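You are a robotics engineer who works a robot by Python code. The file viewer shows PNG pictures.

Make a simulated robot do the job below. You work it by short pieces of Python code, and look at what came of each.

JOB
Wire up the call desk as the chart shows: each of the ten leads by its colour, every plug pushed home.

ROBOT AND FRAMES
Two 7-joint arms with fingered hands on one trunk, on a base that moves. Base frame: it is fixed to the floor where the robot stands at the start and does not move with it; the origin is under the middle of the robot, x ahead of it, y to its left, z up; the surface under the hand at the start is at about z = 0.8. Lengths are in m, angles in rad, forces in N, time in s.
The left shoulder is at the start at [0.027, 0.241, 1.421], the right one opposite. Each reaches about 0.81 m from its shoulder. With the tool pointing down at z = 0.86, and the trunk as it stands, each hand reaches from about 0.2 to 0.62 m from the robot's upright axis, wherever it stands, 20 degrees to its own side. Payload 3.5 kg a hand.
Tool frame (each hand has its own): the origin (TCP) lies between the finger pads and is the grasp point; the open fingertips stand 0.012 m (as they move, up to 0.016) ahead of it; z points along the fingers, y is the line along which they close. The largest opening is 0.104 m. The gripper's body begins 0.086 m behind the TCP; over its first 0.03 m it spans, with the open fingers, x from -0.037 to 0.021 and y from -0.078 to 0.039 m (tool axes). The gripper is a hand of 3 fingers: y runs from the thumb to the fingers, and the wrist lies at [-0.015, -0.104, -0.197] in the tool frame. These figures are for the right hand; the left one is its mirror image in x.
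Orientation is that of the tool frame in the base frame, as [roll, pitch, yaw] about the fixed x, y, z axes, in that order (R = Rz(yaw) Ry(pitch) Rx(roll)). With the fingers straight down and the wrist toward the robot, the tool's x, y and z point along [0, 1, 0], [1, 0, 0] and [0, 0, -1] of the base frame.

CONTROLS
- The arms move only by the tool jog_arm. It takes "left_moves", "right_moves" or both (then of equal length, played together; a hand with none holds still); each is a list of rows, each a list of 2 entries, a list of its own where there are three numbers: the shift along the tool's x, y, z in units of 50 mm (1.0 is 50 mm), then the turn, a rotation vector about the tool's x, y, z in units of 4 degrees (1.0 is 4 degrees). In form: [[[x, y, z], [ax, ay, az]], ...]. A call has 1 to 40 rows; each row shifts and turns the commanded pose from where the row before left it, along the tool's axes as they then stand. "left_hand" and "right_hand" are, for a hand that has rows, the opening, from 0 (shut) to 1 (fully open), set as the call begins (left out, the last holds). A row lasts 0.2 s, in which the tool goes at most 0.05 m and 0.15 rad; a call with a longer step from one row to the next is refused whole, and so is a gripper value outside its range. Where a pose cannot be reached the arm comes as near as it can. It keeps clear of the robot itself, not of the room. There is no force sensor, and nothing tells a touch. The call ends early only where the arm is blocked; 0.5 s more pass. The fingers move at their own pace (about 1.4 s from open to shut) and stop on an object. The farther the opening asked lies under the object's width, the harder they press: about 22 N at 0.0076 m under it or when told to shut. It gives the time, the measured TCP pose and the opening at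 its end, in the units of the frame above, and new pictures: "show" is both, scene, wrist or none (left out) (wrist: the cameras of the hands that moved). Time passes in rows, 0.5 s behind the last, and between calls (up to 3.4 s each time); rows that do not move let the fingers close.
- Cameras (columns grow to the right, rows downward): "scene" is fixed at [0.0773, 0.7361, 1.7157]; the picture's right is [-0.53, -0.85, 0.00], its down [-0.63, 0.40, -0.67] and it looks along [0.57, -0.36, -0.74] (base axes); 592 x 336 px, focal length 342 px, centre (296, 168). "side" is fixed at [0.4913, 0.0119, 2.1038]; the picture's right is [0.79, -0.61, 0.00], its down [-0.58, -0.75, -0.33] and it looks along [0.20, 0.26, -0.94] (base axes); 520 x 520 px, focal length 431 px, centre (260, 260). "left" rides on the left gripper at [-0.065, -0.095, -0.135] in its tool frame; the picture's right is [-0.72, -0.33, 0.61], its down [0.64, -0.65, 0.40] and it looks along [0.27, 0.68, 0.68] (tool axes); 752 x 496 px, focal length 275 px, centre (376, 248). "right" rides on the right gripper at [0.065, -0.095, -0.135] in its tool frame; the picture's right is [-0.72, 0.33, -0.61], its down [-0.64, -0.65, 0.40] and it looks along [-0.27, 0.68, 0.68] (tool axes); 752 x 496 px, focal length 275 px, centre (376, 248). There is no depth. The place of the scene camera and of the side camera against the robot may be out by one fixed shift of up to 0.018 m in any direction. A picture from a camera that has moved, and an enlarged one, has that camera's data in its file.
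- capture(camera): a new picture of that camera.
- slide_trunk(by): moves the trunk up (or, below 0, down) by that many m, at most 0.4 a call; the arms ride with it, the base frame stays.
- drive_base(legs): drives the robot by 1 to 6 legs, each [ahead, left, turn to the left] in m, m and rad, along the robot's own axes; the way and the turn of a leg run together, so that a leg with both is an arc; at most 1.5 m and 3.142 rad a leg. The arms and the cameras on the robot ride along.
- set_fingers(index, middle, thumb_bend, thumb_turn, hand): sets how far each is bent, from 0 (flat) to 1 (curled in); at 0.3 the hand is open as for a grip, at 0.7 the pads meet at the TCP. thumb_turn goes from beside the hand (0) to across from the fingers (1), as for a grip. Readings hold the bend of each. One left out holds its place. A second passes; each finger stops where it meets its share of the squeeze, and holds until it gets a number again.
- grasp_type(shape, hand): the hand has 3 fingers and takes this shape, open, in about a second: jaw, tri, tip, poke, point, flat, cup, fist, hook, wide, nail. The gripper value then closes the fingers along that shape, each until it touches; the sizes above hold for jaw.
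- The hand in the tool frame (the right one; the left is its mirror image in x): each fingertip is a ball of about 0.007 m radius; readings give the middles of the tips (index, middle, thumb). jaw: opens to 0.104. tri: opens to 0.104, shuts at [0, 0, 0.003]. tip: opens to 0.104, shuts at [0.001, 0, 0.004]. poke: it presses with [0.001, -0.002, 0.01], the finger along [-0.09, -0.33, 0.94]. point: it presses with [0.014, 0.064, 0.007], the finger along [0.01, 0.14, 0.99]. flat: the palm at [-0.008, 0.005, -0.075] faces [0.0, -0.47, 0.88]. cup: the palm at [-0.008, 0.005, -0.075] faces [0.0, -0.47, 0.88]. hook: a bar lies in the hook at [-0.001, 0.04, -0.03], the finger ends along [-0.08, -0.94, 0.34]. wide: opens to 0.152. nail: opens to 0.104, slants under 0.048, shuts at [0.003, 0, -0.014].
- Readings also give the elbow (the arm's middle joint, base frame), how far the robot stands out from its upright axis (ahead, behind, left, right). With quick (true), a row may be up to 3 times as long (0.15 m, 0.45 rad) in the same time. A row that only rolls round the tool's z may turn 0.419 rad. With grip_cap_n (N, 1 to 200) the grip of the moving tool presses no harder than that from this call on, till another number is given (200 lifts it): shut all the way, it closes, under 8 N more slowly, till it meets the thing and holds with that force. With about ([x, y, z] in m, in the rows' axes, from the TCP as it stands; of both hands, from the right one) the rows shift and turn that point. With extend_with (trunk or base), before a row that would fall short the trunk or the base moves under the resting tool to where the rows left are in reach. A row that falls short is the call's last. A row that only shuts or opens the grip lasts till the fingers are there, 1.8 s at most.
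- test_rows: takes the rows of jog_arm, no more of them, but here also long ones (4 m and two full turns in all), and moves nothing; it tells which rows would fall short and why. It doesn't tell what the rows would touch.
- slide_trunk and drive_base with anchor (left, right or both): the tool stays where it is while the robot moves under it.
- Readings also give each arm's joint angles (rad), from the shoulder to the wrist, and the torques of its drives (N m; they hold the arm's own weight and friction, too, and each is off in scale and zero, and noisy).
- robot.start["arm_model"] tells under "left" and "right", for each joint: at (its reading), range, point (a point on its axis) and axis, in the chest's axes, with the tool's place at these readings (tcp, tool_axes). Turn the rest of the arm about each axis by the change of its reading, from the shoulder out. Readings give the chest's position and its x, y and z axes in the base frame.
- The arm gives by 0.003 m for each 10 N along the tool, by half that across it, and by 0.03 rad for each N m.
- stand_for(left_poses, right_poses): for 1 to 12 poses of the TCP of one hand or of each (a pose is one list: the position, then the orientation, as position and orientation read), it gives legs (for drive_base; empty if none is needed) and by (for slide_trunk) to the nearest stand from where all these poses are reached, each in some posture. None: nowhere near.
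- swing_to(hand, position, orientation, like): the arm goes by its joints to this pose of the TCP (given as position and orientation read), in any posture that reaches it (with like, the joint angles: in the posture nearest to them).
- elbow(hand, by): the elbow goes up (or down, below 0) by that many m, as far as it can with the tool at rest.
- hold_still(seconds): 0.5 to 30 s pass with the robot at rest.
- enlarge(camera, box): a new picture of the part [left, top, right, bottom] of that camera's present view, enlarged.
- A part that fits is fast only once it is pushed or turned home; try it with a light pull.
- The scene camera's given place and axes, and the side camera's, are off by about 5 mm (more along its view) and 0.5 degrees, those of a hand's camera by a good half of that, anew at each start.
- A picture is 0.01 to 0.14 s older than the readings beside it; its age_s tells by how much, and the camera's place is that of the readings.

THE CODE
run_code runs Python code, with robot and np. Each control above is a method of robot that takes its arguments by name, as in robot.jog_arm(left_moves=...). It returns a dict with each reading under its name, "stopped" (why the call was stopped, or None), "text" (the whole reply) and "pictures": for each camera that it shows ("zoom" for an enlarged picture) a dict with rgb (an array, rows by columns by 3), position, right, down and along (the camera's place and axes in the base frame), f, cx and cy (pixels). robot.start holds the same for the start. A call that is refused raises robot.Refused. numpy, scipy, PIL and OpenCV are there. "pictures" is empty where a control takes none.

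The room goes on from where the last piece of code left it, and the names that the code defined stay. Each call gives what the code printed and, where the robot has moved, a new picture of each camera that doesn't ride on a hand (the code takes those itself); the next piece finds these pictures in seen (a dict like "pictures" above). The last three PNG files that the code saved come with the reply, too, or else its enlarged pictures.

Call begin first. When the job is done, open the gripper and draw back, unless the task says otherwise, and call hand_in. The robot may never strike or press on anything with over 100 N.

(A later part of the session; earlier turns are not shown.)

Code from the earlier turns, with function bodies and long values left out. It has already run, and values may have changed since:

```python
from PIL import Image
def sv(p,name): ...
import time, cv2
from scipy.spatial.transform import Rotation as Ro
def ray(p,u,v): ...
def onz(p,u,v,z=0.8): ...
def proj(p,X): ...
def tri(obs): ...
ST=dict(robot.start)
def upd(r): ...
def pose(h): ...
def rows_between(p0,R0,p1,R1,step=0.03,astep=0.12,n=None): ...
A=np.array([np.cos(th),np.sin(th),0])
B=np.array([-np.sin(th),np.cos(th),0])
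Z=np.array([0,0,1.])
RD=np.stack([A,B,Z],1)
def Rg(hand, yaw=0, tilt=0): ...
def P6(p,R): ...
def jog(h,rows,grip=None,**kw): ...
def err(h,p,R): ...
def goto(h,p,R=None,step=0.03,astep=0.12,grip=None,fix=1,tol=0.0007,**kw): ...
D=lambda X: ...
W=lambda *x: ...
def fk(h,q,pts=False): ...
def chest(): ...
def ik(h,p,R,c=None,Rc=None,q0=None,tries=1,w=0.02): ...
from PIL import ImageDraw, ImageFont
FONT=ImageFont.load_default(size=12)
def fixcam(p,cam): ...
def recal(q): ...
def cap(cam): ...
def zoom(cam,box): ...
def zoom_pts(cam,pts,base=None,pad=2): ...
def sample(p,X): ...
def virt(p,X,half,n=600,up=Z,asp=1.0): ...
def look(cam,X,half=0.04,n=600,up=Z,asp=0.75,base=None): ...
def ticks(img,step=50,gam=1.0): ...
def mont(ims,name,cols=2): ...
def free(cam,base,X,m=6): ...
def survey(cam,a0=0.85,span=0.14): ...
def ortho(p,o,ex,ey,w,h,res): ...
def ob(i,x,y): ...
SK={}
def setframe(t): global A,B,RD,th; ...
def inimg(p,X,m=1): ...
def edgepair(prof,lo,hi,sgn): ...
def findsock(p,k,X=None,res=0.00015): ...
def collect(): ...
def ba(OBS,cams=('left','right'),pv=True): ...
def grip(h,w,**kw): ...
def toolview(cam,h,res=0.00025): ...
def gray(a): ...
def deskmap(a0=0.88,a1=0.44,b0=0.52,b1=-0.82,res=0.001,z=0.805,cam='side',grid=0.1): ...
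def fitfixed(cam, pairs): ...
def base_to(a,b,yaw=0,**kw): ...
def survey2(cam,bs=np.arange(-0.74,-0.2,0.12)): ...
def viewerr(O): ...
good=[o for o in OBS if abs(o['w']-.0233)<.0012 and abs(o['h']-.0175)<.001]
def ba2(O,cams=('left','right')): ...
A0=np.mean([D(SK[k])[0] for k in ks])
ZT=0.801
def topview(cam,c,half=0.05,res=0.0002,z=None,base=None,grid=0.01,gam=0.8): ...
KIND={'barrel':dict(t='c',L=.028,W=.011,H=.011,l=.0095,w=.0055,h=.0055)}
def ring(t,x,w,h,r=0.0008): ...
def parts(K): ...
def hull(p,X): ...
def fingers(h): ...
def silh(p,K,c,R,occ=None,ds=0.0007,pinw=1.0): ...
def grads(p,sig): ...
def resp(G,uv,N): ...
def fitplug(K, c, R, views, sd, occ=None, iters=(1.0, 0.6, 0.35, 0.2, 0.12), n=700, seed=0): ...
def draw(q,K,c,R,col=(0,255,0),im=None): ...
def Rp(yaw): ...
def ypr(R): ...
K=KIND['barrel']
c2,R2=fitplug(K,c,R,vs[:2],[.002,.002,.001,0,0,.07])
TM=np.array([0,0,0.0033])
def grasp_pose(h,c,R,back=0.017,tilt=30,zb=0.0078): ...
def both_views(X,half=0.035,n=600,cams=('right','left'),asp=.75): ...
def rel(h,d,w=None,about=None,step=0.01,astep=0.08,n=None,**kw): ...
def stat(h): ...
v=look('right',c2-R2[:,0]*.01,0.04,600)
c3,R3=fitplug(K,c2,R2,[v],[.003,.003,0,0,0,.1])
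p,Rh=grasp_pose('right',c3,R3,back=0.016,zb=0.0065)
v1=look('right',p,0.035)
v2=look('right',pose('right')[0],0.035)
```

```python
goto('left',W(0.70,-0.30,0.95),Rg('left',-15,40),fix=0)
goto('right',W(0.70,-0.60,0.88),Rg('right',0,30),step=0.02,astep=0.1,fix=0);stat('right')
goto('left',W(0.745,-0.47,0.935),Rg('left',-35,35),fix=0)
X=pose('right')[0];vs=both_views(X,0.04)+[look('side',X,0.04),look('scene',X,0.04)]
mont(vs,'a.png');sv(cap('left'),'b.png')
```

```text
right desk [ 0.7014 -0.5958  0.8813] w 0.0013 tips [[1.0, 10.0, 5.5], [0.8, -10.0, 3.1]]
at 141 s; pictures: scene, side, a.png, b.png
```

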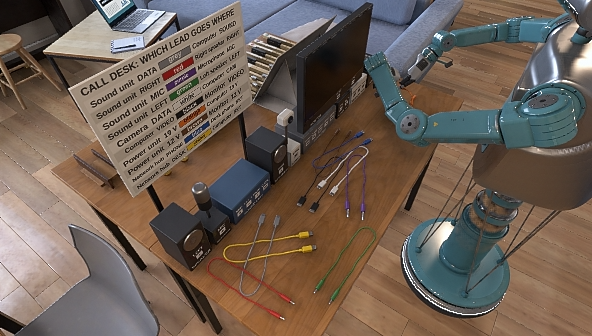

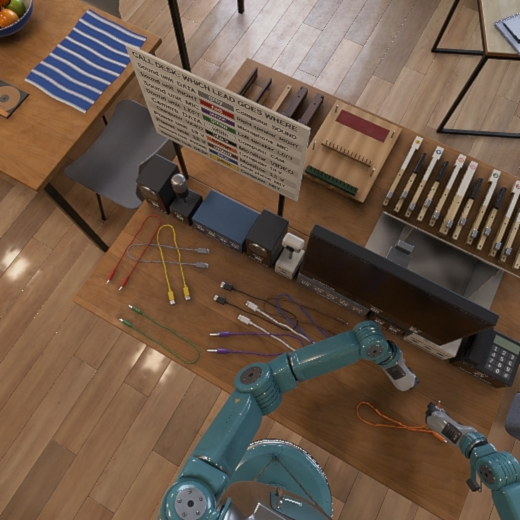

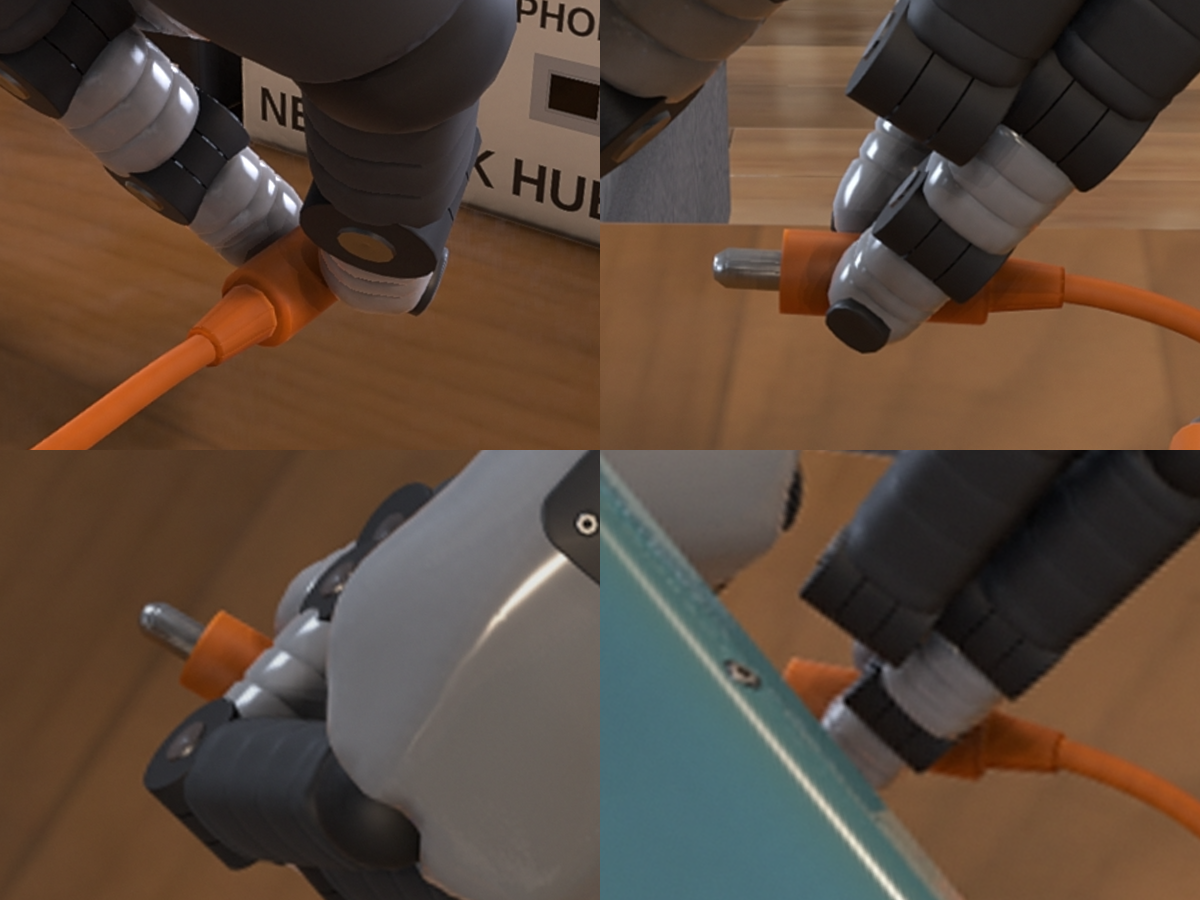

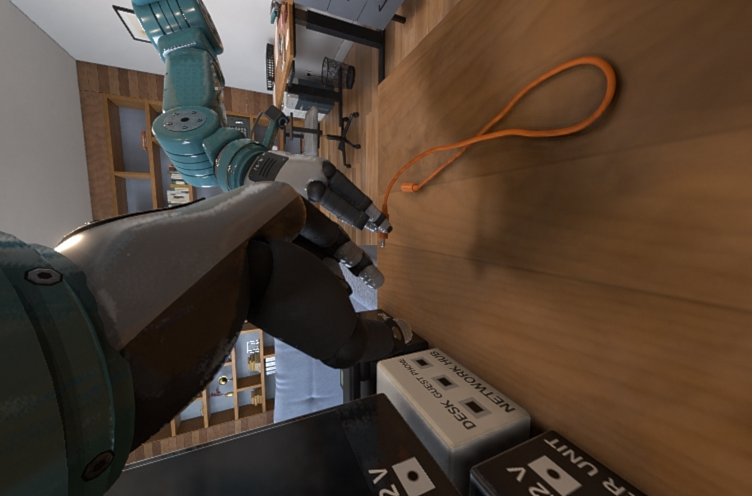

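```python
RW,RH,RR=0.10,0.066,0.0002
def sockortho(p,X,pad=0): return ortho(p,X+B*(RW/2+pad)+Z*(RH/2+pad),-B,-Z,RW+2*pad,RH+2*pad,RR)
def edgevec(a):
    g=cv2.GaussianBlur(np.sqrt(a.astype(np.float32).mean(2)/255),(0,0),1.5);gx=cv2.Sobel(g,cv2.CV_32F,1,0);gy=cv2.Sobel(g,cv2.CV_32F,0,1);m=np.hypot(gx,gy)
    ok=cv2.erode((a.max(2)>0).astype(np.uint8),np.ones((13,13),np.uint8));s=ok/(m+0.12)
    return np.dstack([gx*s,gy*s]).astype(np.float32)
REF={}
for k in SK:
    best=None
    for o in good:
        if o['k']!=k: continue
        p=recal(o['p']);cc,d=ray(p,*o['uv']);X=cc+d*((SK[k]-cc)@A)/(d@A);im=sockortho(p,X);sc=(im.max(2)>0).mean()*(d@A)**2/np.linalg.norm(X-cc)**.5
        if best is None or sc>best[0]: best=(sc,im)
    REF[k]=best[1]
def register(cam,k,base):
    X=SK[k];p=zoom_pts(cam,[X+B*i*(RW/2+.004)+Z*j*(RH/2+.004) for i in(-1,1) for j in(-1,1)],base)
    s=edgevec(sockortho(p,X,0.005));t=edgevec(REF[k]);m=cv2.matchTemplate(s,t,cv2.TM_CCORR)/(t**2).sum();_,mx,_,(u,v)=cv2.minMaxLoc(m)
    if not(0<u<50 and 0<v<50): return np.zeros(3),0
    pk=lambda a,b,c:0.5*(a-c)/(a-2*b+c)
    du,dv=u+pk(*m[v,u-1:u+2])-25,v+pk(*m[v-1:v+2,u])-25
    return B*du*RR+Z*dv*RR,mx
def shifted(q,d): q=dict(q);q['position']=q['position']+d;return q
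HELD={}
def plugpose(h):
    p,R=pose(h);return p+R@HELD[h]['c'],R@HELD[h]['R']
def sethold(h,K,c,R):
    p,Rt=pose(h);HELD[h]=dict(K=K,c=Rt.T@(c-p),R=Rt.T@R)
def nominal_hold(h,K,back=0.016,tilt=30,dz=-0.002):
    Rh=Rg(h,0,tilt);HELD[h]=dict(K=K,c=TM+Rh.T@(A*back+Z*dz),R=Rh.T@RD)
def measure(h,cams,k=None,sd=(.002,.0015,.002,.05,.08,.06),name='a.png',half=0.035,extra=[]):
    K=HELD[h]['K'];c,R=plugpose(h);vs=list(extra)
    for cam in cams:
        base=cap(cam);v=look(cam,c-R[:,0]*.008,half,560,asp=.75,base=base)
        if k:
            d,mx=register(cam,k,base);print(' reg',cam,(D(d)*1e3).round(1),round(mx,2))
            if mx>0.12: v=shifted(v,d)
        vs.append(v)
    sd=list(sd)
    if K['t']=='c': sd[3]=0
    c1,R1=fitplug(K,c,R,vs,sd,fingers(h));sethold(h,K,c1,R1)
    print(' plug',D(c1),ypr(R1),'moved mm',(D(c1-c)*1e3).round(1),'in hand',(HELD[h]['c']*1e3).round(1))
    if k: print(' tip-socket mm',(D(c1+R1[:,0]*K['l']-SK[k])*1e3).round(2),'shoulder',(D(c1-SK[k])*1e3).round(2))
    if name: mont([draw(v,K,c1,R1) for v in vs],name)
    return c1,R1,vs
nominal_hold('right',K);t0=time.time()
c,R,vs=measure('right',['right','left','side']);print(time.time()-t0)
mont([REF[k] for k in SK],'b.png',5);Image.open('b.png').resize((1250,825)).save('b.png')
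```

```text
plug [ 0.7169 -0.5947  0.8751] [ 2.8  5.1 -0.2] moved mm [-2.1  1.2 -1.7] in hand [-10.2   1.2  13.4]
4.95053768157959
at 141 s; pictures: a.png, b.png
```

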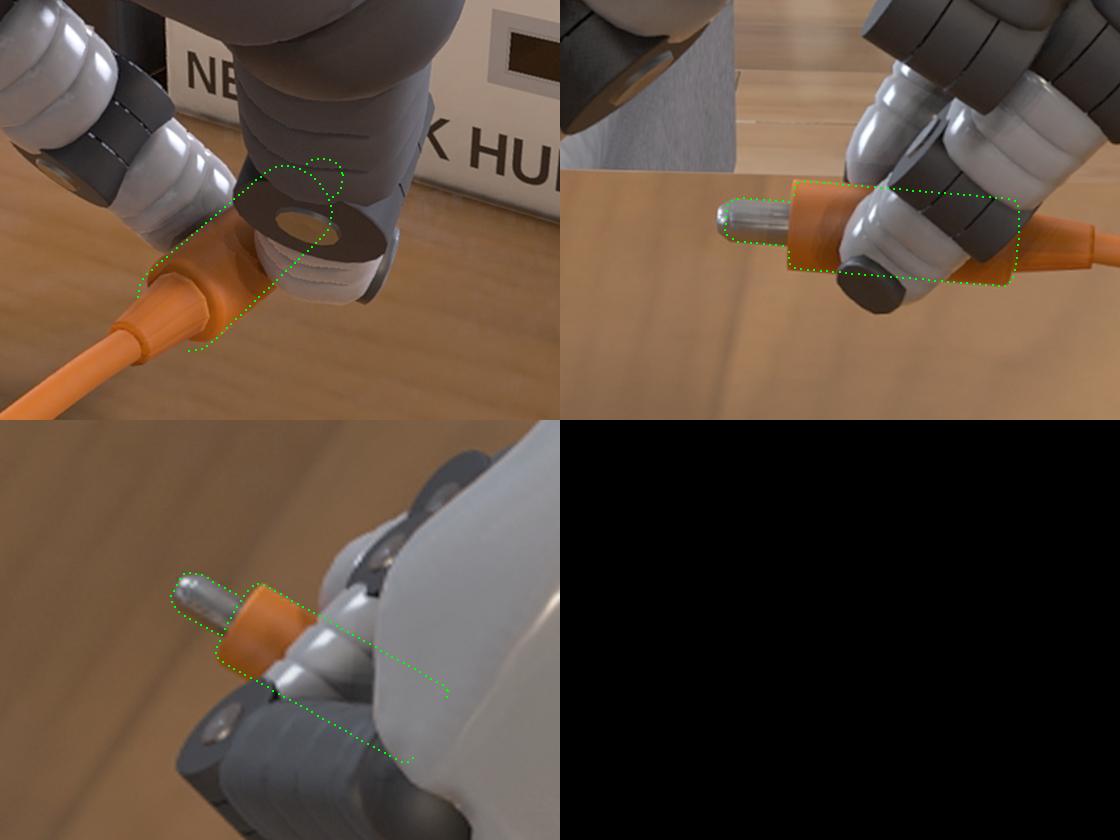

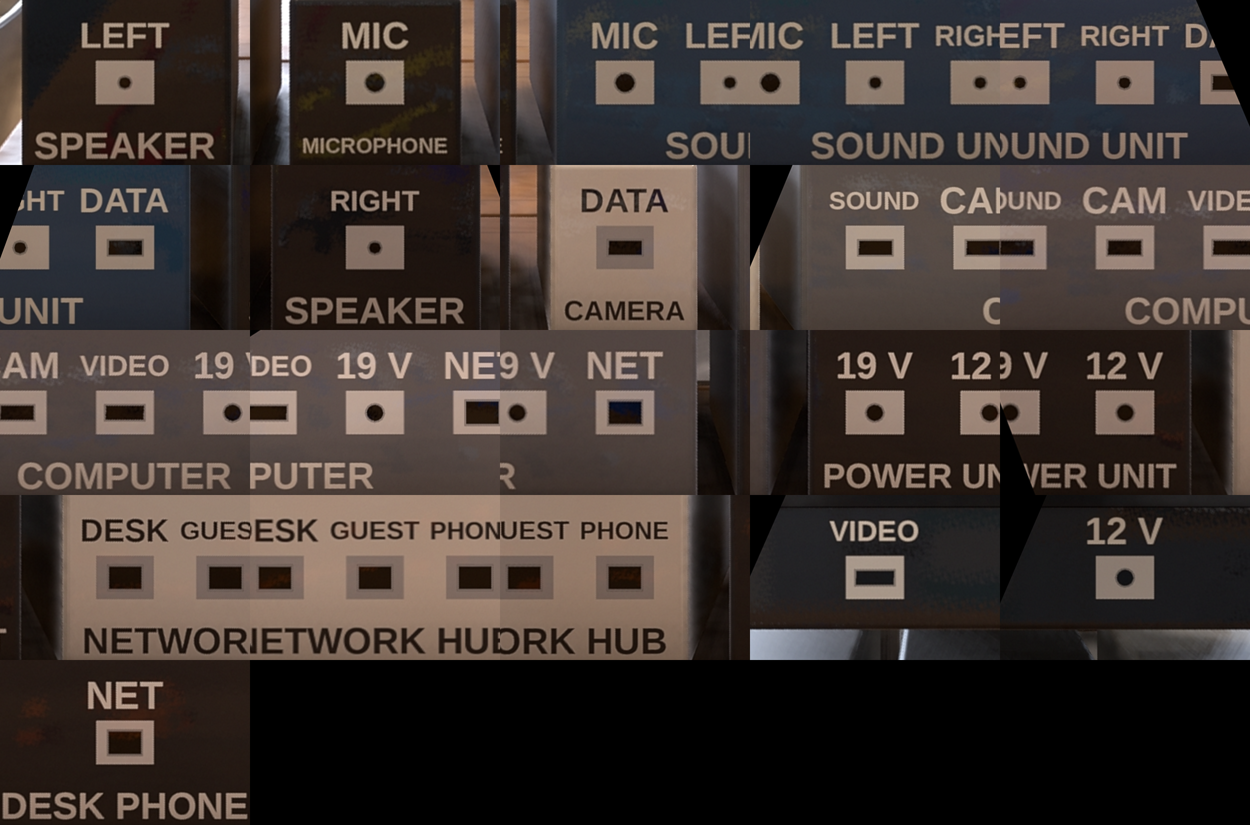

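```python
KIND['barrel'].update(l=0.009,c=0.0009)
def parts(K):
    t,L,Wd,H,l,w,h=[K[q] for q in('t','L','W','H','l','w','h')];e=K.get('e',0.0008);c=K.get('c',0.0008)
    body=np.vstack([ring(t,0,Wd-2*e,H-2*e,.0003),ring(t,-.3*e,Wd-.6*e,H-.6*e,.0008),ring(t,-e,Wd,H,e),ring(t,-L+e,Wd,H,e),ring(t,-L+.3*e,Wd-.6*e,H-.6*e,.0008),ring(t,-L,Wd-2*e,H-2*e,.0003)])
    pin=np.vstack([ring(t,0,w,h,.0002),ring(t,l-2*c,w,h,.0002),ring(t,l,w-2*c,h-2*c,.0002)])
    b0,b1,bl=K.get('boot',(.008,.0055,.01))
    boot=np.vstack([ring('c',-L,b0,b0),ring('c',-L-bl,b1,b1)])
    cab=np.vstack([ring('c',-L-bl,.0045,.0045),ring('c',-L-bl-.01,.005,.005)])
    return [body,pin,boot,cab]
def silh(p,K,c,R,occ=None,ds=0.0007,pinw=1.0):
    ps=parts(K);Hs=[hull(p,c+q@R.T) for q in ps];cl=R.T@(p['position']-c);S=[];N=[];Wt=[];sc=p['f']/np.linalg.norm(cl);back=cl[0]<-K['L']-.02
    for j in(0,1,2):
        i,uv=Hs[j];cen=uv.mean(0);acc=0
        for k in range(len(i)):
            a,b=ps[j][i[k]],ps[j][i[(k+1)%len(i)]];e=uv[(k+1)%len(i)]-uv[k];le=np.linalg.norm(e)
            if le<1e-6: continue
            n=np.array([e[1],-e[0]])/le
            if n@(uv[k]-cen)<0: n=-n
            ln=le/sc
            while acc<ln:
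                s=acc/ln;acc+=ds;x=a+(b-a)*s;u=tuple(map(float,uv[k]+e*s));ins=lambda m: cv2.pointPolygonTest(Hs[m][1],u,True)>-0.0004*sc
                if j==1 and ins(0) and (cl[0]<0 or x[0]<.001): continue
                if j==0 and ((cl[0]>-.02 and ins(1)) or ins(2)): continue
                if j==2 and (ins(3) or (ins(0) and (not back or x[0]>-K['L']-.001))): continue
                S.append(x);N.append(n);Wt.append([1,pinw,.7][j])
            acc-=ln
    S,N,Wt=np.array(S),np.array(N),np.array(Wt);X=c+S@R.T;uv=proj(p,X);hh,ww=p['rgb'].shape[:2];ok=(uv>3).all(1)&(uv[:,0]<ww-3)&(uv[:,1]<hh-3)
    if occ is not None and len(occ):
        d=X-p['position'];Ld=np.linalg.norm(d,axis=1);d/=Ld[:,None];v=occ-p['position'];t=d@v.T;dist=np.sqrt(np.maximum(0,(v**2).sum(1)[None]-t**2))
        ok&=~((dist<0.0088)&(t<Ld[:,None]+0.002)).any(1)
    return S[ok],N[ok],Wt[ok]
def fitplug(K,c,R,views,sd,occ=None,iters=(1.0,0.6,0.4,0.25,0.15,0.12),n=900,seed=0):
    rng=np.random.default_rng(seed);sd=np.r_[sd,np.repeat([v.get('sh',0.0003) if len(views)>1 else 0 for v in views],2)];mid=np.array([-K['L']/2,0,0]);c0,R0=c.copy(),R.copy();mu=np.zeros(len(sd));C=np.diag(sd**2+1e-14)
    def ap(x):
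        Rr=R0@Ro.from_rotvec(x[...,3:6]).as_matrix();return c0+R0@mid+x[...,:3]@R0.T-Rr@mid,Rr
    for sg in iters:
        c,R=ap(mu);SS=[silh(p,K,c,R,occ) for p in views];scs=[p['f']/np.linalg.norm(c-p['position']) for p in views];GG=[grads(p,sg*1e-3*s) for p,s in zip(views,scs)]
        for rep in range(4):
            x=rng.multivariate_normal(mu,C,n);x[0]=mu;cs,Rs=ap(x);sc=-0.08*((x/(sd+1e-9))**2*(sd>0)).sum(1)
            for j,(p,(S,N,Wt),G) in enumerate(zip(views,SS,GG)):
                if len(S): sc+=resp(G,proj(p,cs[:,None]+np.einsum('nij,mj->nmi',Rs,S))+x[:,None,6+2*j:8+2*j]*scs[j],N[None])@Wt
            el=x[np.argsort(-sc)[:n//10]];mu=el.mean(0);C=np.cov(el.T)*1.45+np.diag((sd*0.02)**2+1e-14)
    for j,p in enumerate(views): p['off']=mu[6+2*j:8+2*j]*scs[j];p['offmm']=(mu[6+2*j:8+2*j]*1e3).round(1)
    return ap(mu)
def draw(q,K,c,R,col=(0,255,0),im=None,occ=None):
    im=im or Image.fromarray((255*(np.asarray(q['rgb'])/255.)**0.7).astype(np.uint8));d=ImageDraw.Draw(im)
    S,N,_=silh(q,K,c,R,ds=0.0008,occ=occ)
    for u,v in proj(q,c+S@R.T)+q.get('off',0): d.rectangle([u-1,v-1,u,v],fill=col)
    d.text((2,2),q['cam']+' '+str(q.get('offmm','')),fill='yellow',font=FONT)
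    return im
def measure(h,cams,k=None,sd=(.002,.0015,.002,.05,.08,.06),name='a.png',half=0.035,extra=[]):
    K=HELD[h]['K'];c,R=plugpose(h);vs=list(extra);s=''
    for cam in cams:
        base=cap(cam);v=look(cam,c-R[:,0]*.012,half,560,asp=.75,base=base);v['sh']=0.0001 if cam==h and not k else 0.001
        if k:
            d,mx=register(cam,k,base);s+=' reg %s %s %.2f'%(cam,(D(d)*1e3).round(1)[1:],mx)
            if mx>0.10: v=shifted(v,d);v['sh']=0.00025
        vs.append(v)
    sd=list(sd)
    if K['t']=='c': sd[3]=0
    c1,R1=fitplug(K,c,R,vs,sd,fingers(h));sethold(h,K,c1,R1)
    print(s,'\n plug',D(c1),'ypr',ypr(R1),'moved mm',(D(c1-c)*1e3).round(1),'in hand',(HELD[h]['c']*1e3).round(1))
    if k: print(' tip-socket mm',(D(c1+R1[:,0]*K['l']-SK[k])*1e3).round(2),'shoulder',(D(c1-SK[k])*1e3).round(2))
    if name: mont([draw(v,K,c1,R1,occ=fingers(h)) for v in vs],name)
    return c1,R1,vs
CAMT={}
for h in('left','right'):
    b=cap(h);p,R=pose(h);CAMT[h]=(R.T@(b['position']-p),R.T@np.stack([b['right'],b['down'],b['along']],1))
def vcam(h,p,R):
    t,Q=CAMT[h];Q=R@Q;return dict(position=p+R@t,right=Q[:,0],down=Q[:,1],along=Q[:,2],f=274.9,cx=376,cy=248,cam=h)
def observer(h,X,az=55,el=22,dist=0.29,avoid=None,go=True):
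    s=1 if h=='left' else -1;best=None
    Cc=X+dist*(np.cos(np.radians(el))*(-A*np.cos(np.radians(az))+s*B*np.sin(np.radians(az)))+Z*np.sin(np.radians(el)))
    avoid=X-A*0.03 if avoid is None else avoid
    for yaw in(-45,-30,-15,0,15,30):
        for tilt in(35,50,65):
            R=Rg(h,s*yaw,tilt);p=Cc-R@CAMT[h][0];vc=vcam(h,p,R)
            if D(p)[0]>0.80 or p[2]<0.89 or s*D(p-avoid)[1]<0.10: continue
            if not all(free(h,vc,X+d,4) for d in[0*A,-A*.05,B*.04,-B*.04,Z*.025,-Z*.025]): continue
            q,e,m=ik(h,p,R)
            if e>0.01: continue
            sc=min(m,0.6)-0.15*np.linalg.norm(Ro.from_matrix(R.T@pose(h)[1]).as_rotvec())
            if best is None or sc>best[0]: best=(sc,p,R,yaw,tilt,m)
    if best is None: print('no observer pose');return None
    if go: goto(h,best[1],best[2],fix=0)
    return best
def place(h,c,R,**kw):
    Rt=R@HELD[h]['R'].T
    if HELD[h]['K']['t']=='c':   # roll is free: keep the hand upright
        x=HELD[h]['R'][:,0];up=Rg(h,0,HELD[h].get('tilt',30)).T@Z;y=np.cross(up,x);y/=np.linalg.norm(y);Rt=R@np.stack([x,y,np.cross(x,y)],1).T
    return goto(h,c-Rt@HELD[h]['c'],Rt,**kw)
c,R,vs=measure('right',['right','left','side'],name='b.png')
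k='P19';b=observer('left',SK[k]);print(b and b[3:])
place('right',SK[k]-A*0.06+Z*0.02,RD,step=0.02,fix=0)
place('right',SK[k]-A*(K['l']+0.006),RD,step=0.01)
c,R,vs=measure('right',['right','left'],k)
```

```text
plug [ 0.718  -0.5959  0.8754] ypr [ 0.9  3.4 -0. ] moved mm [ 1.  -1.2  0.2] in hand [-11.2   0.   13.7]
no observer pose
None
goto short right (np.float64(0.10271534554516956), np.float64(0.11722809585208117)) clock: 143.4
left_position: [0.8745, -0.1295, 0.9383]
left_orientation: [3.112, -0.604, -0.201]
left_gripper_width: 0.0275
left_shape: tip
left_bend: [0.59, 0.93, 0.58, 1.0]
left_fingertips: [[0.0006,
 reg right [ 1.2 -1.4] 0.23 reg left [1.7 0.4] 0.37 
 plug [ 0.7658 -0.4382  0.8591] ypr [1.1 8.4 3.7] moved mm [-0.3 -2.2 -0.9] in hand [-10.6  -2.2  14.2]
 tip-socket mm [-80.66 -69.64  19.33] shoulder [-89.56 -69.8   18.02]
at 143 s; pictures: scene, side, b.png, a.png
```

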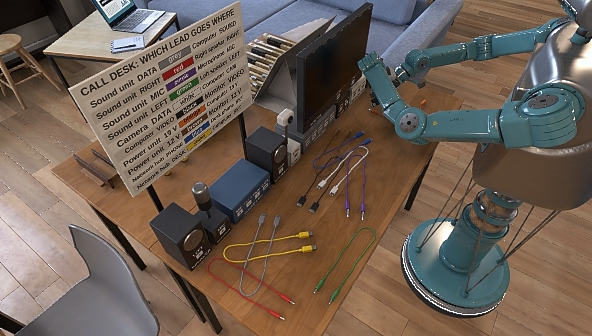

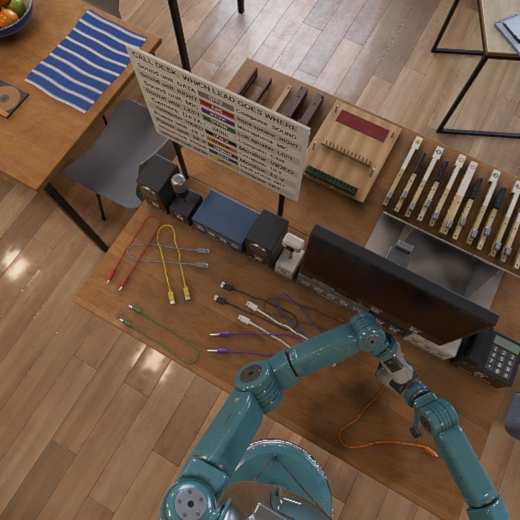

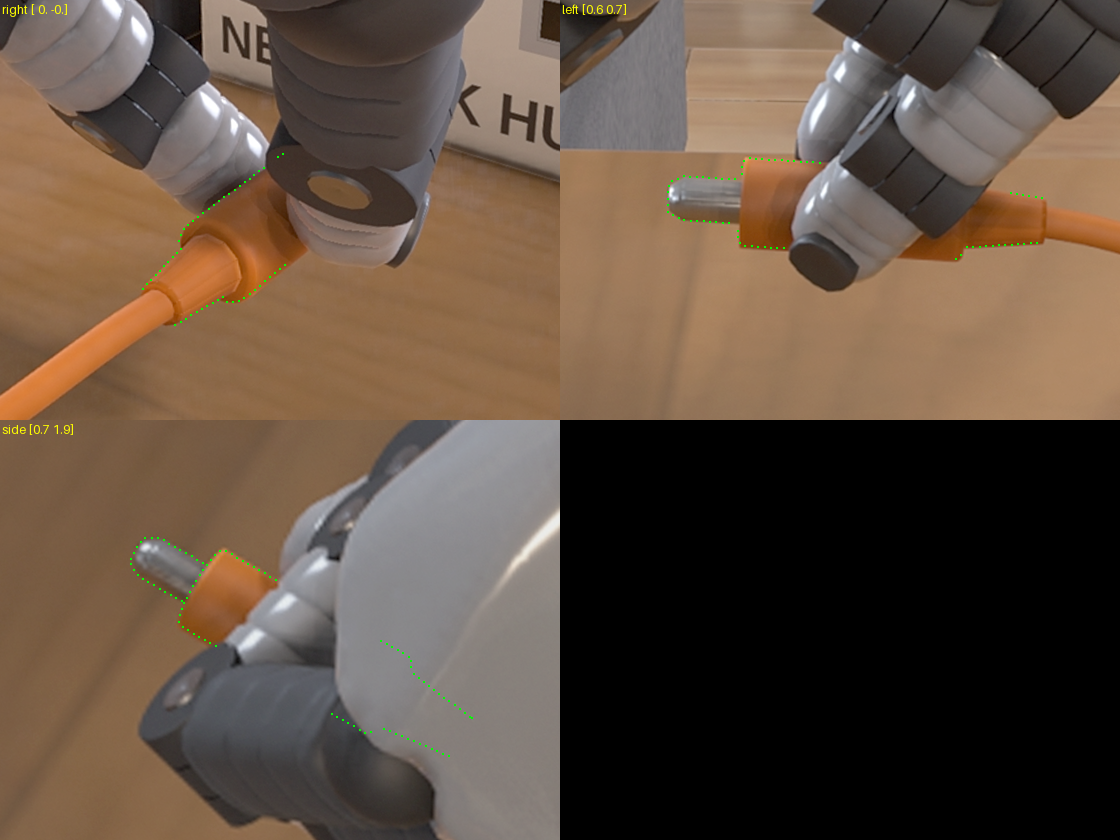

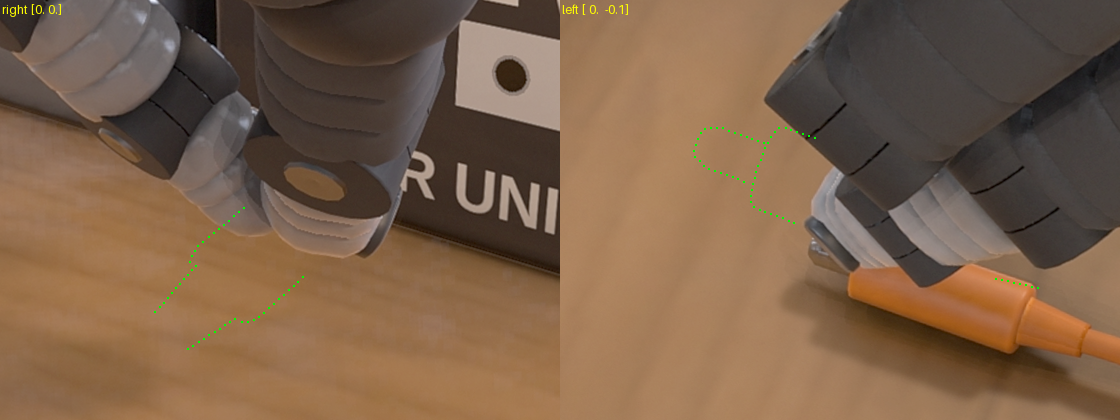

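```python
stat('right');stat('left');print(ST['left_joint torques'],ST['right_joint torques'],ypr(pose('left')[1]))
rel('right',-B*0.06-A*0.02,step=0.015)
grip('right',0.024)
rel('left',B*0.12+Z*0.02,step=0.02)
stat('right');stat('left')
def spheres(h,p,R):
    s=1 if h=='right' else -1
    L=[(0,0,0,.022),(0,-.025,-.025,.022),(-.005,.025,-.025,.024),(-.005,.02,-.06,.032),(0,-.028,-.06,.028),(-.008,-.01,-.095,.04),(-.01,-.045,-.125,.04),(-.012,-.07,-.155,.045),(-.015,-.104,-.197,.055),(.068,-.1,-.143,.026),(.035,-.085,-.15,.02)]
    L=np.array(L);L[:,0]*=s;return p+L[:,:3]@R.T,L[:,3]
def clearance(h,p,R):
    o='left' if h=='right' else 'right';P,r=spheres(h,p,R);Q,rq=spheres(o,*pose(o))
    e=np.array(ST[o+'_elbow']);F=Q[8]+(e-Q[8])*np.linspace(0,1,6)[:,None];Q=np.vstack([Q,F]);rq=np.r_[rq,[.055]*6]
    hh=(np.linalg.norm(P[:,None]-Q[None],axis=2)-r[:,None]-rq[None]).min()
    Pd=D(P[3:]);dev=(A0-Pd[:,0]-r[3:]).min();tb=(Pd[:,2]-r[3:]-ZT).min()
    return hh,dev,tb
class Abort(Exception): pass
def checkpath(h,p0,R0,p1,R1,hhmin=0.025,devmin=0.0):
    w=Ro.from_matrix(R0.T@R1).as_rotvec();c0=np.array(clearance(h,p0,R0))
    cl=np.array([clearance(h,p0+(p1-p0)*s,R0@Ro.from_rotvec(w*s).as_matrix()) for s in np.linspace(0,1,21)]).min(0)
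    lim=np.minimum([hhmin,devmin,0.005],c0-0.001)
    if (cl<lim).any(): raise Abort('path of %s too close (hand, devices, desk): %s'%(h,cl))
def goto(h,p,R=None,step=0.03,astep=0.12,grip=None,fix=1,tol=0.001,devmin=0.0,hhmin=0.025,**kw):
    p=np.array(p,float);p0,R0=pose(h)
    if R is None: R=R0
    checkpath(h,p0,R0,p,R,hhmin,devmin);rows=rows_between(p0,R0,p,R,step,astep)
    if len(rows)>2:
        t=robot.test_rows(**{h+'_moves':rows_between(p0,R0,p,R,n=min(len(rows),40))})['text']
        if not t.startswith('every row is in reach'): raise Abort(t[:500])
    r=jog(h,rows,grip,**kw)
    for i in range(fix+1):
        e=err(h,p,R)
        if r.get('stopped') or e[0]>0.012 or e[1]>0.06: raise Abort('goto short %s %s %s'%(h,e,r.get('stopped')))
        if i==fix or (e[0]<tol and e[1]<0.01): break
        p0,R0=pose(h); r=jog(h,rows_between(p0,R0,p,R,step,astep))
    return r
print(clearance('right',*pose('right')))
X=SK['P19']
for az,el,dist in[(55,22,.29),(50,20,.33),(45,20,.33),(60,20,.33),(50,28,.33),(50,15,.33),(40,25,.3)]:
    b=observer('left',X,az,el,dist,go=False);print(az,el,dist,b and (D(b[1]),b[3:]))
goto('right',W(0.62,-0.66,0.98),Rg('right',0,35),fix=0)
goto('left',W(0.62,-0.15,0.98),Rg('left',0,35),fix=0)
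deskmap(a0=0.88,a1=0.45,b0=-0.2,b1=-0.8,res=0.0007).save('a.png')
```

```text
right desk [ 0.7493 -0.4362  0.8656] w 0.0002 tips [[2.1, 4.0, 3.3], [0.0, -7.3, 3.7]]
left desk [ 0.7557 -0.4587  0.9383] w 0.0275 tips [[0.6, 20.7, 3.9], [0.3, -21.4, 3.8]]
[3.12, -19.17, -5.45, 8.91, 5.06, -2.67, 0.45] [22.42, -8.31, 13.14, 5.31, -0.57, 3.97, 0.23] [-34.3  34.6 178.3]
right desk [ 0.7368 -0.4914  0.875 ] w 0.0243 tips [[0.1, 17.8, 4.5], [-1.1, -19.4, 3.3]]
left desk [ 0.7463 -0.3511  0.9549] w 0.029 tips [[0.2, 20.9, 4.1], [0.5, -21.6, 2.8]]
(np.float64(0.059751652710833526), np.float64(0.10974069631475217), np.float64(0.0973654872819556))
no observer pose
55 22 0.29 None
50 20 0.33 (array([ 0.7714, -0.26  ,  0.9172]), (-15, 50, np.float64(0.918163911081546)))
45 20 0.33 (array([ 0.781 , -0.244 ,  0.9172]), (0, 50, np.float64(0.8069176664102748)))
60 20 0.33 (array([ 0.7784, -0.2544,  0.9172]), (-30, 50, np.float64(0.8292596797946441)))
50 28 0.33 (array([ 0.7985, -0.24  ,  0.9231]), (0, 35, np.float64(1.0018153185187721)))
50 15 0.33 (array([ 0.7703, -0.2545,  0.9285]), (-15, 65, np.float64(0.8399064766602076)))
40 25 0.3 (array([ 0.7976, -0.2515,  0.8949]), (15, 35, np.float64(0.9558465574684716)))
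at 152 s; pictures: scene, side, a.png
```

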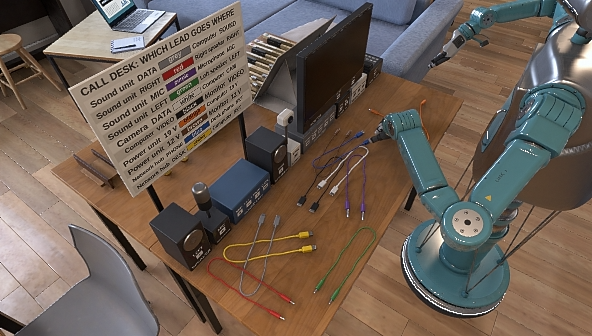

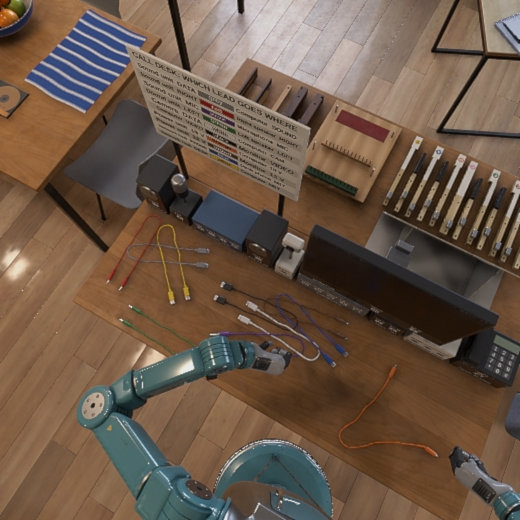

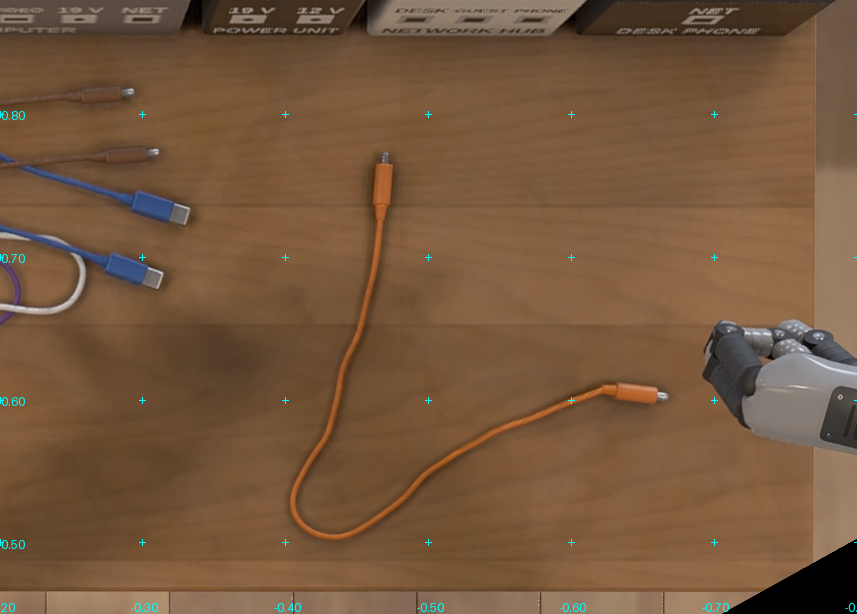

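```python
def locate(h,K,a,b,yaw,hover=0.055,tilt=30,back=0.016,sd=(.003,.003,0,0,0,.1),z=None,name='b.png'):
    c=W(a,b,ZT+K['H']/2 if z is None else z);R=Rp(yaw);p,Rh=grasp_pose(h,c,R,back,tilt)
    goto(h,p+Z*hover,Rh,grip=(K['W']+0.013)/0.104,fix=0)
    v=look(h,c-R[:,0]*.012,0.04,560);c1,R1=fitplug(K,c,R,[v],sd)
    print('located',D(c1),ypr(R1),'shift',(D(c1-c)*1e3).round(1))
    im=draw(v,K,c1,R1)
    if name: im.save(name)
    return c1,R1,im
def pick(h,K,c,R,back=0.016,tilt=30,zb=0.0075,cap_=6,lift=0.03,extra=0.013):
    p,Rh=grasp_pose(h,c,R,back,tilt,zb)
    goto(h,p+Z*0.018,Rh,grip=(K['W']+extra)/0.104)
    goto(h,p,Rh,step=0.006,fix=0);stat(h)
    grip(h,0,grip_cap_n=cap_);stat(h);sethold(h,K,c,R);HELD[h]['tilt']=tilt
    rel(h,Z*0.006,step=0.002)
    if lift>0.006: rel(h,Z*(lift-0.006),step=0.008)
    stat(h)
def sethold(h,K,c,R):
    p,Rt=pose(h);HELD[h]=dict(HELD.get(h,{}),K=K,c=Rt.T@(c-p),R=Rt.T@R)
_obs=observer
def observe(h,X,**kw):
    for az,el,dist in[(55,20,.33),(50,22,.35),(45,25,.36),(45,15,.36),(60,10,.36)]:
        b=_obs(h,X,az,el,dist,go=False,**kw)
        if b: goto(h,b[1],b[2],fix=0);return
    raise Abort('no observer pose')
goto('right',W(0.70,-0.52,0.93),Rg('right',0,30),fix=0)
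c,R,im=locate('right',K,0.765,-0.469,-2)
pick('right',K,c,R)
observe('left',SK['P19'])
c,R,vs=measure('right',['right','left'])
```

```text
located [ 0.7647 -0.4692  0.8065] [-4.6 -0.   0. ] shift [-0.3 -0.2  0. ]
right desk [ 0.745  -0.4701  0.8128] w 0.0244 tips [[0.1, 17.8, 4.5], [-1.1, -19.4, 3.3]]
right desk [ 0.7454 -0.4684  0.8132] w 0.0 tips [[0.2, 11.0, 6.2], [0.5, -11.1, 4.1]]
right desk [ 0.7476 -0.4688  0.8417] w 0.0031 tips [[1.2, 10.3, 5.2], [-0.1, -10.5, 3.0]]
 
 plug [ 0.7648 -0.4699  0.8363] ypr [-4.1  1.6 -0.2] moved mm [-1.7 -0.6  1.1] in hand [-12.3  -0.1  13.8]
at 163 s; pictures: scene, side, b.png, a.png
```

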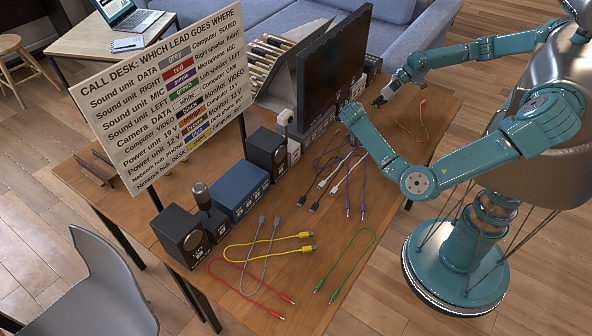

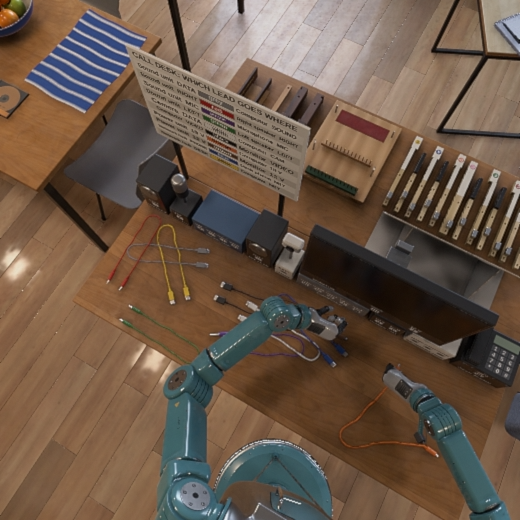

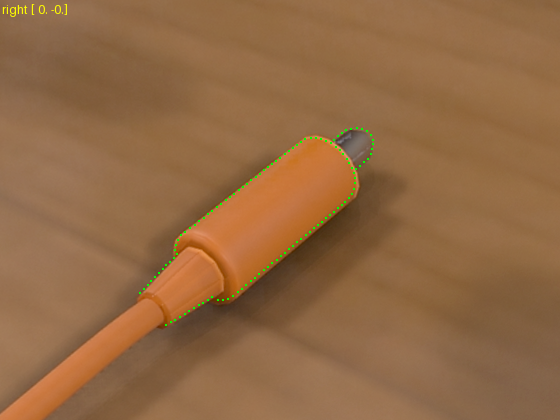

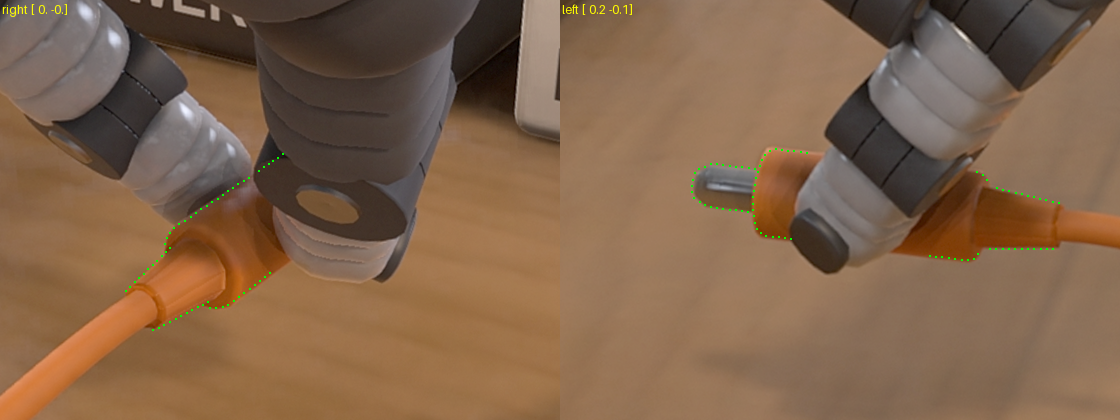

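```python
k='P19'
place('right',SK[k]-A*0.04+Z*0.005,RD,step=0.02,fix=0)
place('right',SK[k]-A*(K['l']+0.005),RD,step=0.01)
print(clearance('right',*pose('right')))
c,R,vs=measure('right',['right','left'],k,sd=(.0015,.0015,.0015,.03,.04,.04))
```

```text
(np.float64(0.037595566475223906), np.float64(0.022795509574538714), np.float64(0.0700187324255972))
 reg right [-1.   0.6] 0.51 reg left [ 0.3 -0.1] 0.48 
 plug [ 0.8403 -0.3675  0.8412] ypr [ 0.6  0.4 -0.2] moved mm [-1.5  0.2 -0.3] in hand [-10.8   0.1  13.3]
 tip-socket mm [-6.11  1.    0.21] shoulder [-15.11   0.91   0.15]
at 167 s; pictures: scene, side, a.png
```

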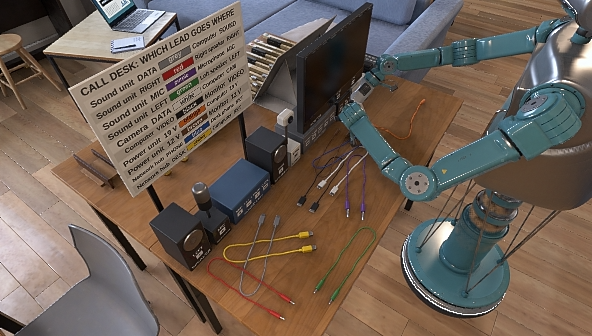

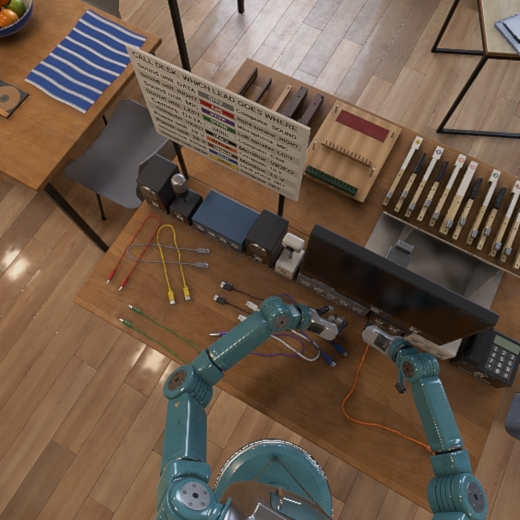

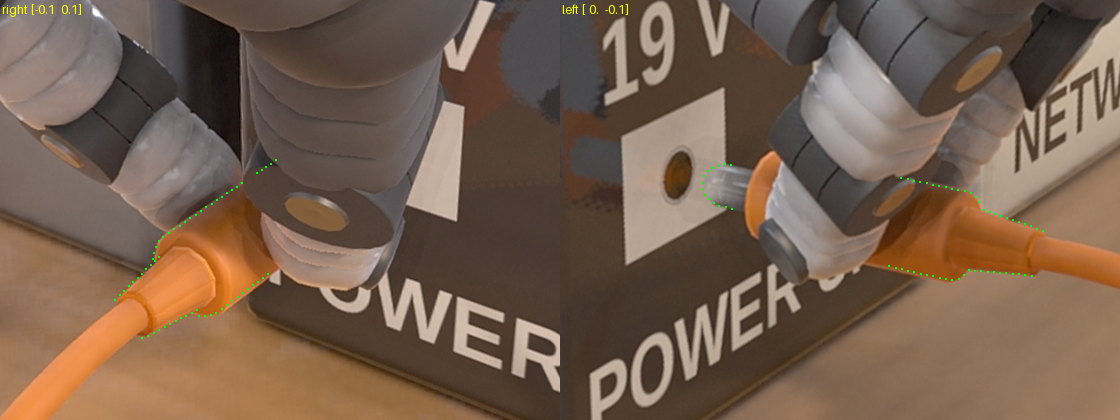

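```python
def align(h,k,c,R,gap):
    K=HELD[h]['K'];tip=c+R[:,0]*K['l']
    w=Ro.from_matrix(RD@R.T).as_rotvec() if K['t']=='b' else np.cross(R[:,0],A)
    if np.linalg.norm(w)<0.012: w=None
    rel(h,SK[k]-A*gap-tip,w,about=tip,step=0.004,astep=0.03)
SD2=(.001,.001,.001,.02,.03,.03)
align('right',k,c,R,0.002)
c,R,vs=measure('right',['right','left'],k,sd=SD2,name='b.png')
e=D(c+R[:,0]*K['l']-SK[k])
if np.hypot(e[1],e[2])<0.0009:
    rel('right',-B*e[1]-Z*e[2]);rel('right',A*(0.005-e[0]),step=0.002);stat('right');print(ST['right_joint torques'])
    c,R,vs=measure('right',['right','left'],k,sd=SD2)
```

```text
reg right [-0.4 -0.2] 0.53 reg left [ 0.4 -0.1] 0.50 
 plug [ 0.8446 -0.3694  0.838 ] ypr [-0.2  1.4 -0.2] moved mm [ 0.3 -0.4 -1.6] in hand [-10.3  -0.3  14.8]
 tip-socket mm [-1.8  -0.95 -2.8 ] shoulder [-10.79  -0.92  -3.02]
at 168 s; pictures: scene, side, b.png
```

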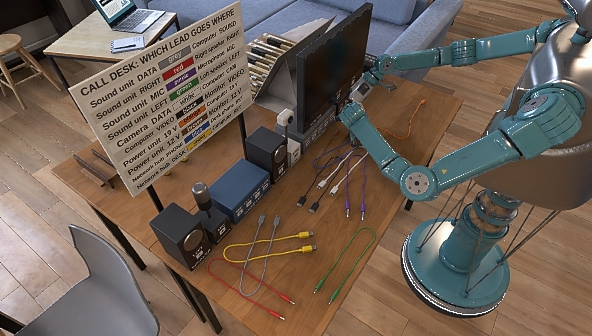

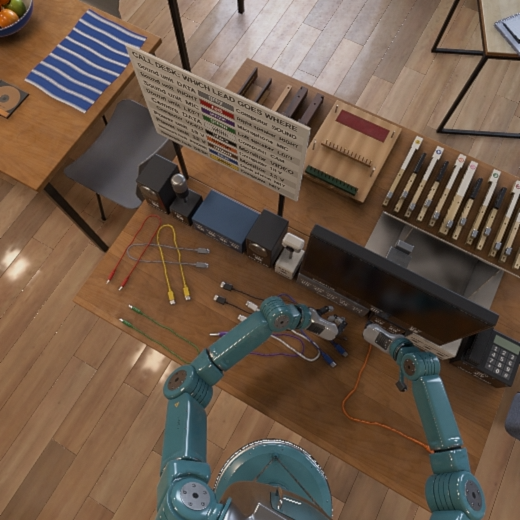

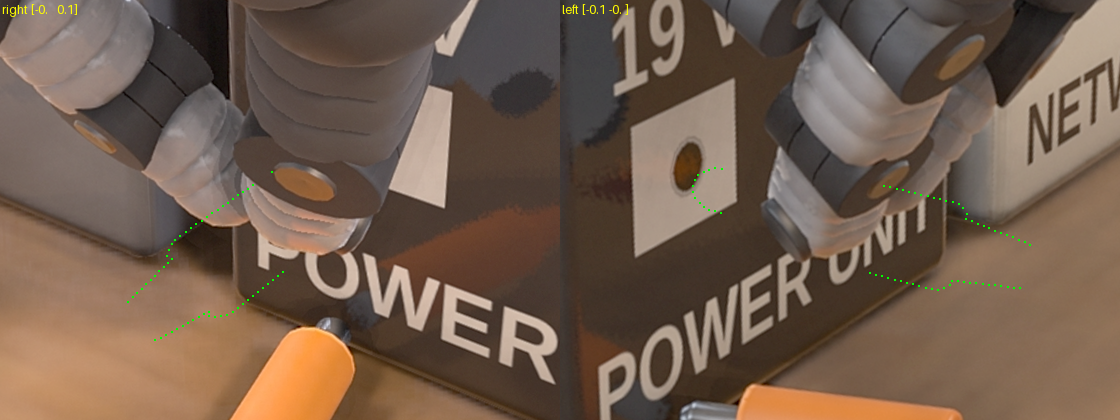

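```python
grip('right',0.024)
rel('right',-A*0.03+Z*0.03,step=0.015)
upd(robot.grasp_type(shape='nail',hand='right'));grip('right',0.022);stat('right')
mont([topview('right',W(0.82,-0.375,0.8065),0.05),topview('left',W(0.82,-0.375,0.8065),0.05)],'a.png')
```

```text
right desk [ 0.7973 -0.3671  0.8761] w 0.0219 tips [[2.0, 17.8, -13.2], [2.6, -19.2, -15.3]]
at 173 s; pictures: scene, side, a.png
```

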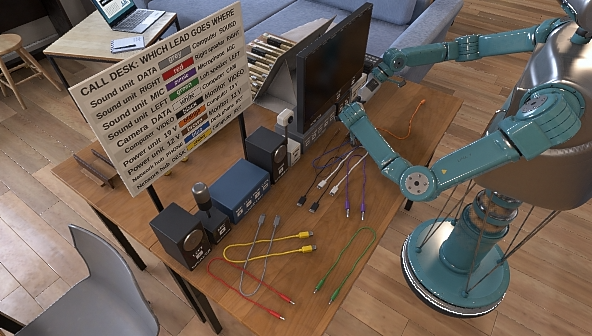

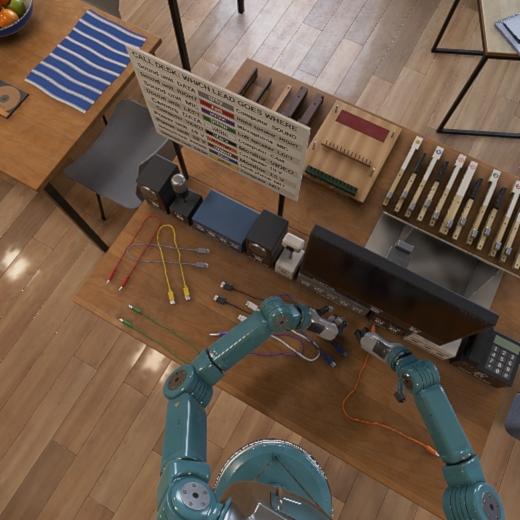

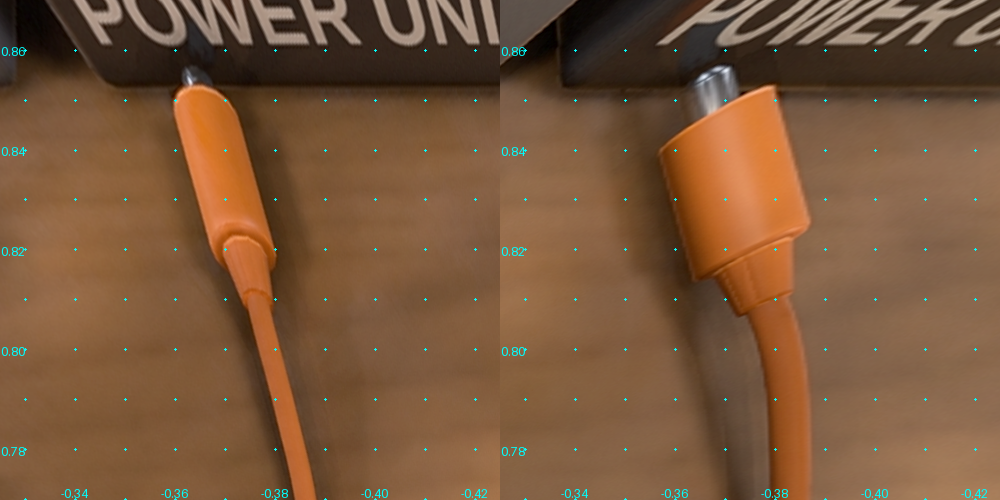

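```python
def tipmid(h):
    if ST[h+'_shape']=='nail': return np.array([0.0025*(1 if h=='right' else -1),0,-0.0148])
    return np.array([0,0,0.0035])
def grasp_pose(h,c,R,back=0.017,tilt=30,zb=0.0078):
    Rh=Rg(h,ypr(R)[0],tilt);g=c-R[:,0]*back;g[2]=ZT+zb;return g-Rh@tipmid(h),Rh
def sink(h):
    # how far the plug's axis lies past the line of the fingertips (mm), and the grip point along it
    T=np.array(ST[h+'_fingertips']);m=(T[0]+T[2])/2;c,R=HELD[h]['c'],HELD[h]['R'];d=R.T@(m-c)
    return (d*1e3).round(1),round(np.linalg.norm(T[0]-T[2])*1e3,1)
goto('left',pose('left')[0]+B*0.02,fix=0)
c,R,im=locate('right',K,0.846,-0.366,13,hover=0.05,back=0.018)
pick('right',K,c,R,back=0.018,zb=0.0085,cap_=5,lift=0.02,extra=0.010)
rel('right',-A*0.02)
c,R,v1=measure('right',['right','left'],name=None);print(sink('right'))
im1=[draw(v,K,c,R,occ=fingers('right')) for v in v1]
upd(robot.hold_still(seconds=10));stat('right')
c,R,v2=measure('right',['right','left'],name=None);print(sink('right'))
mont(im1+[draw(v,K,c,R,occ=fingers('right')) for v in v2],'a.png')
```

```text
located [ 0.8468 -0.367   0.8065] [15.1  0.   0. ] shift [ 0.8 -1.   0. ]
Traceback (most recent call last):
  File "code34", line 13, in <module>
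    pick('right',K,c,R,back=0.018,zb=0.0085,cap_=5,lift=0.02,extra=0.010)
    ~~~~^^^^^^^^^^^^^^^^^^^^^^^^^^^^^^^^^^^^^^^^^^^^^^^^^^^^^^^^^^^^^^^^^
  File "code30", line 12, in pick
    goto(h,p+Z*0.018,Rh,grip=(K['W']+extra)/0.104)
    ~~~~^^^^^^^^^^^^^^^^^^^^^^^^^^^^^^^^^^^^^^^^^^
  File "code29", line 33, in goto
    if r.get('stopped') or e[0]>0.012 or e[1]>0.06: raise Abort('goto short %s %s %s'%(h,e,r.get('stopped')))
                                                    ^^^^^^^^^^^^^^^^^^^^^^^^^^^^^^^^^^^^^^^^^^^^^^^^^^^^^^^^^
Abort: goto short right (np.float64(0.01711067360635452), np.float64(0.019287565710148447)) None
at 176 s; pictures: scene, side, b.png
```

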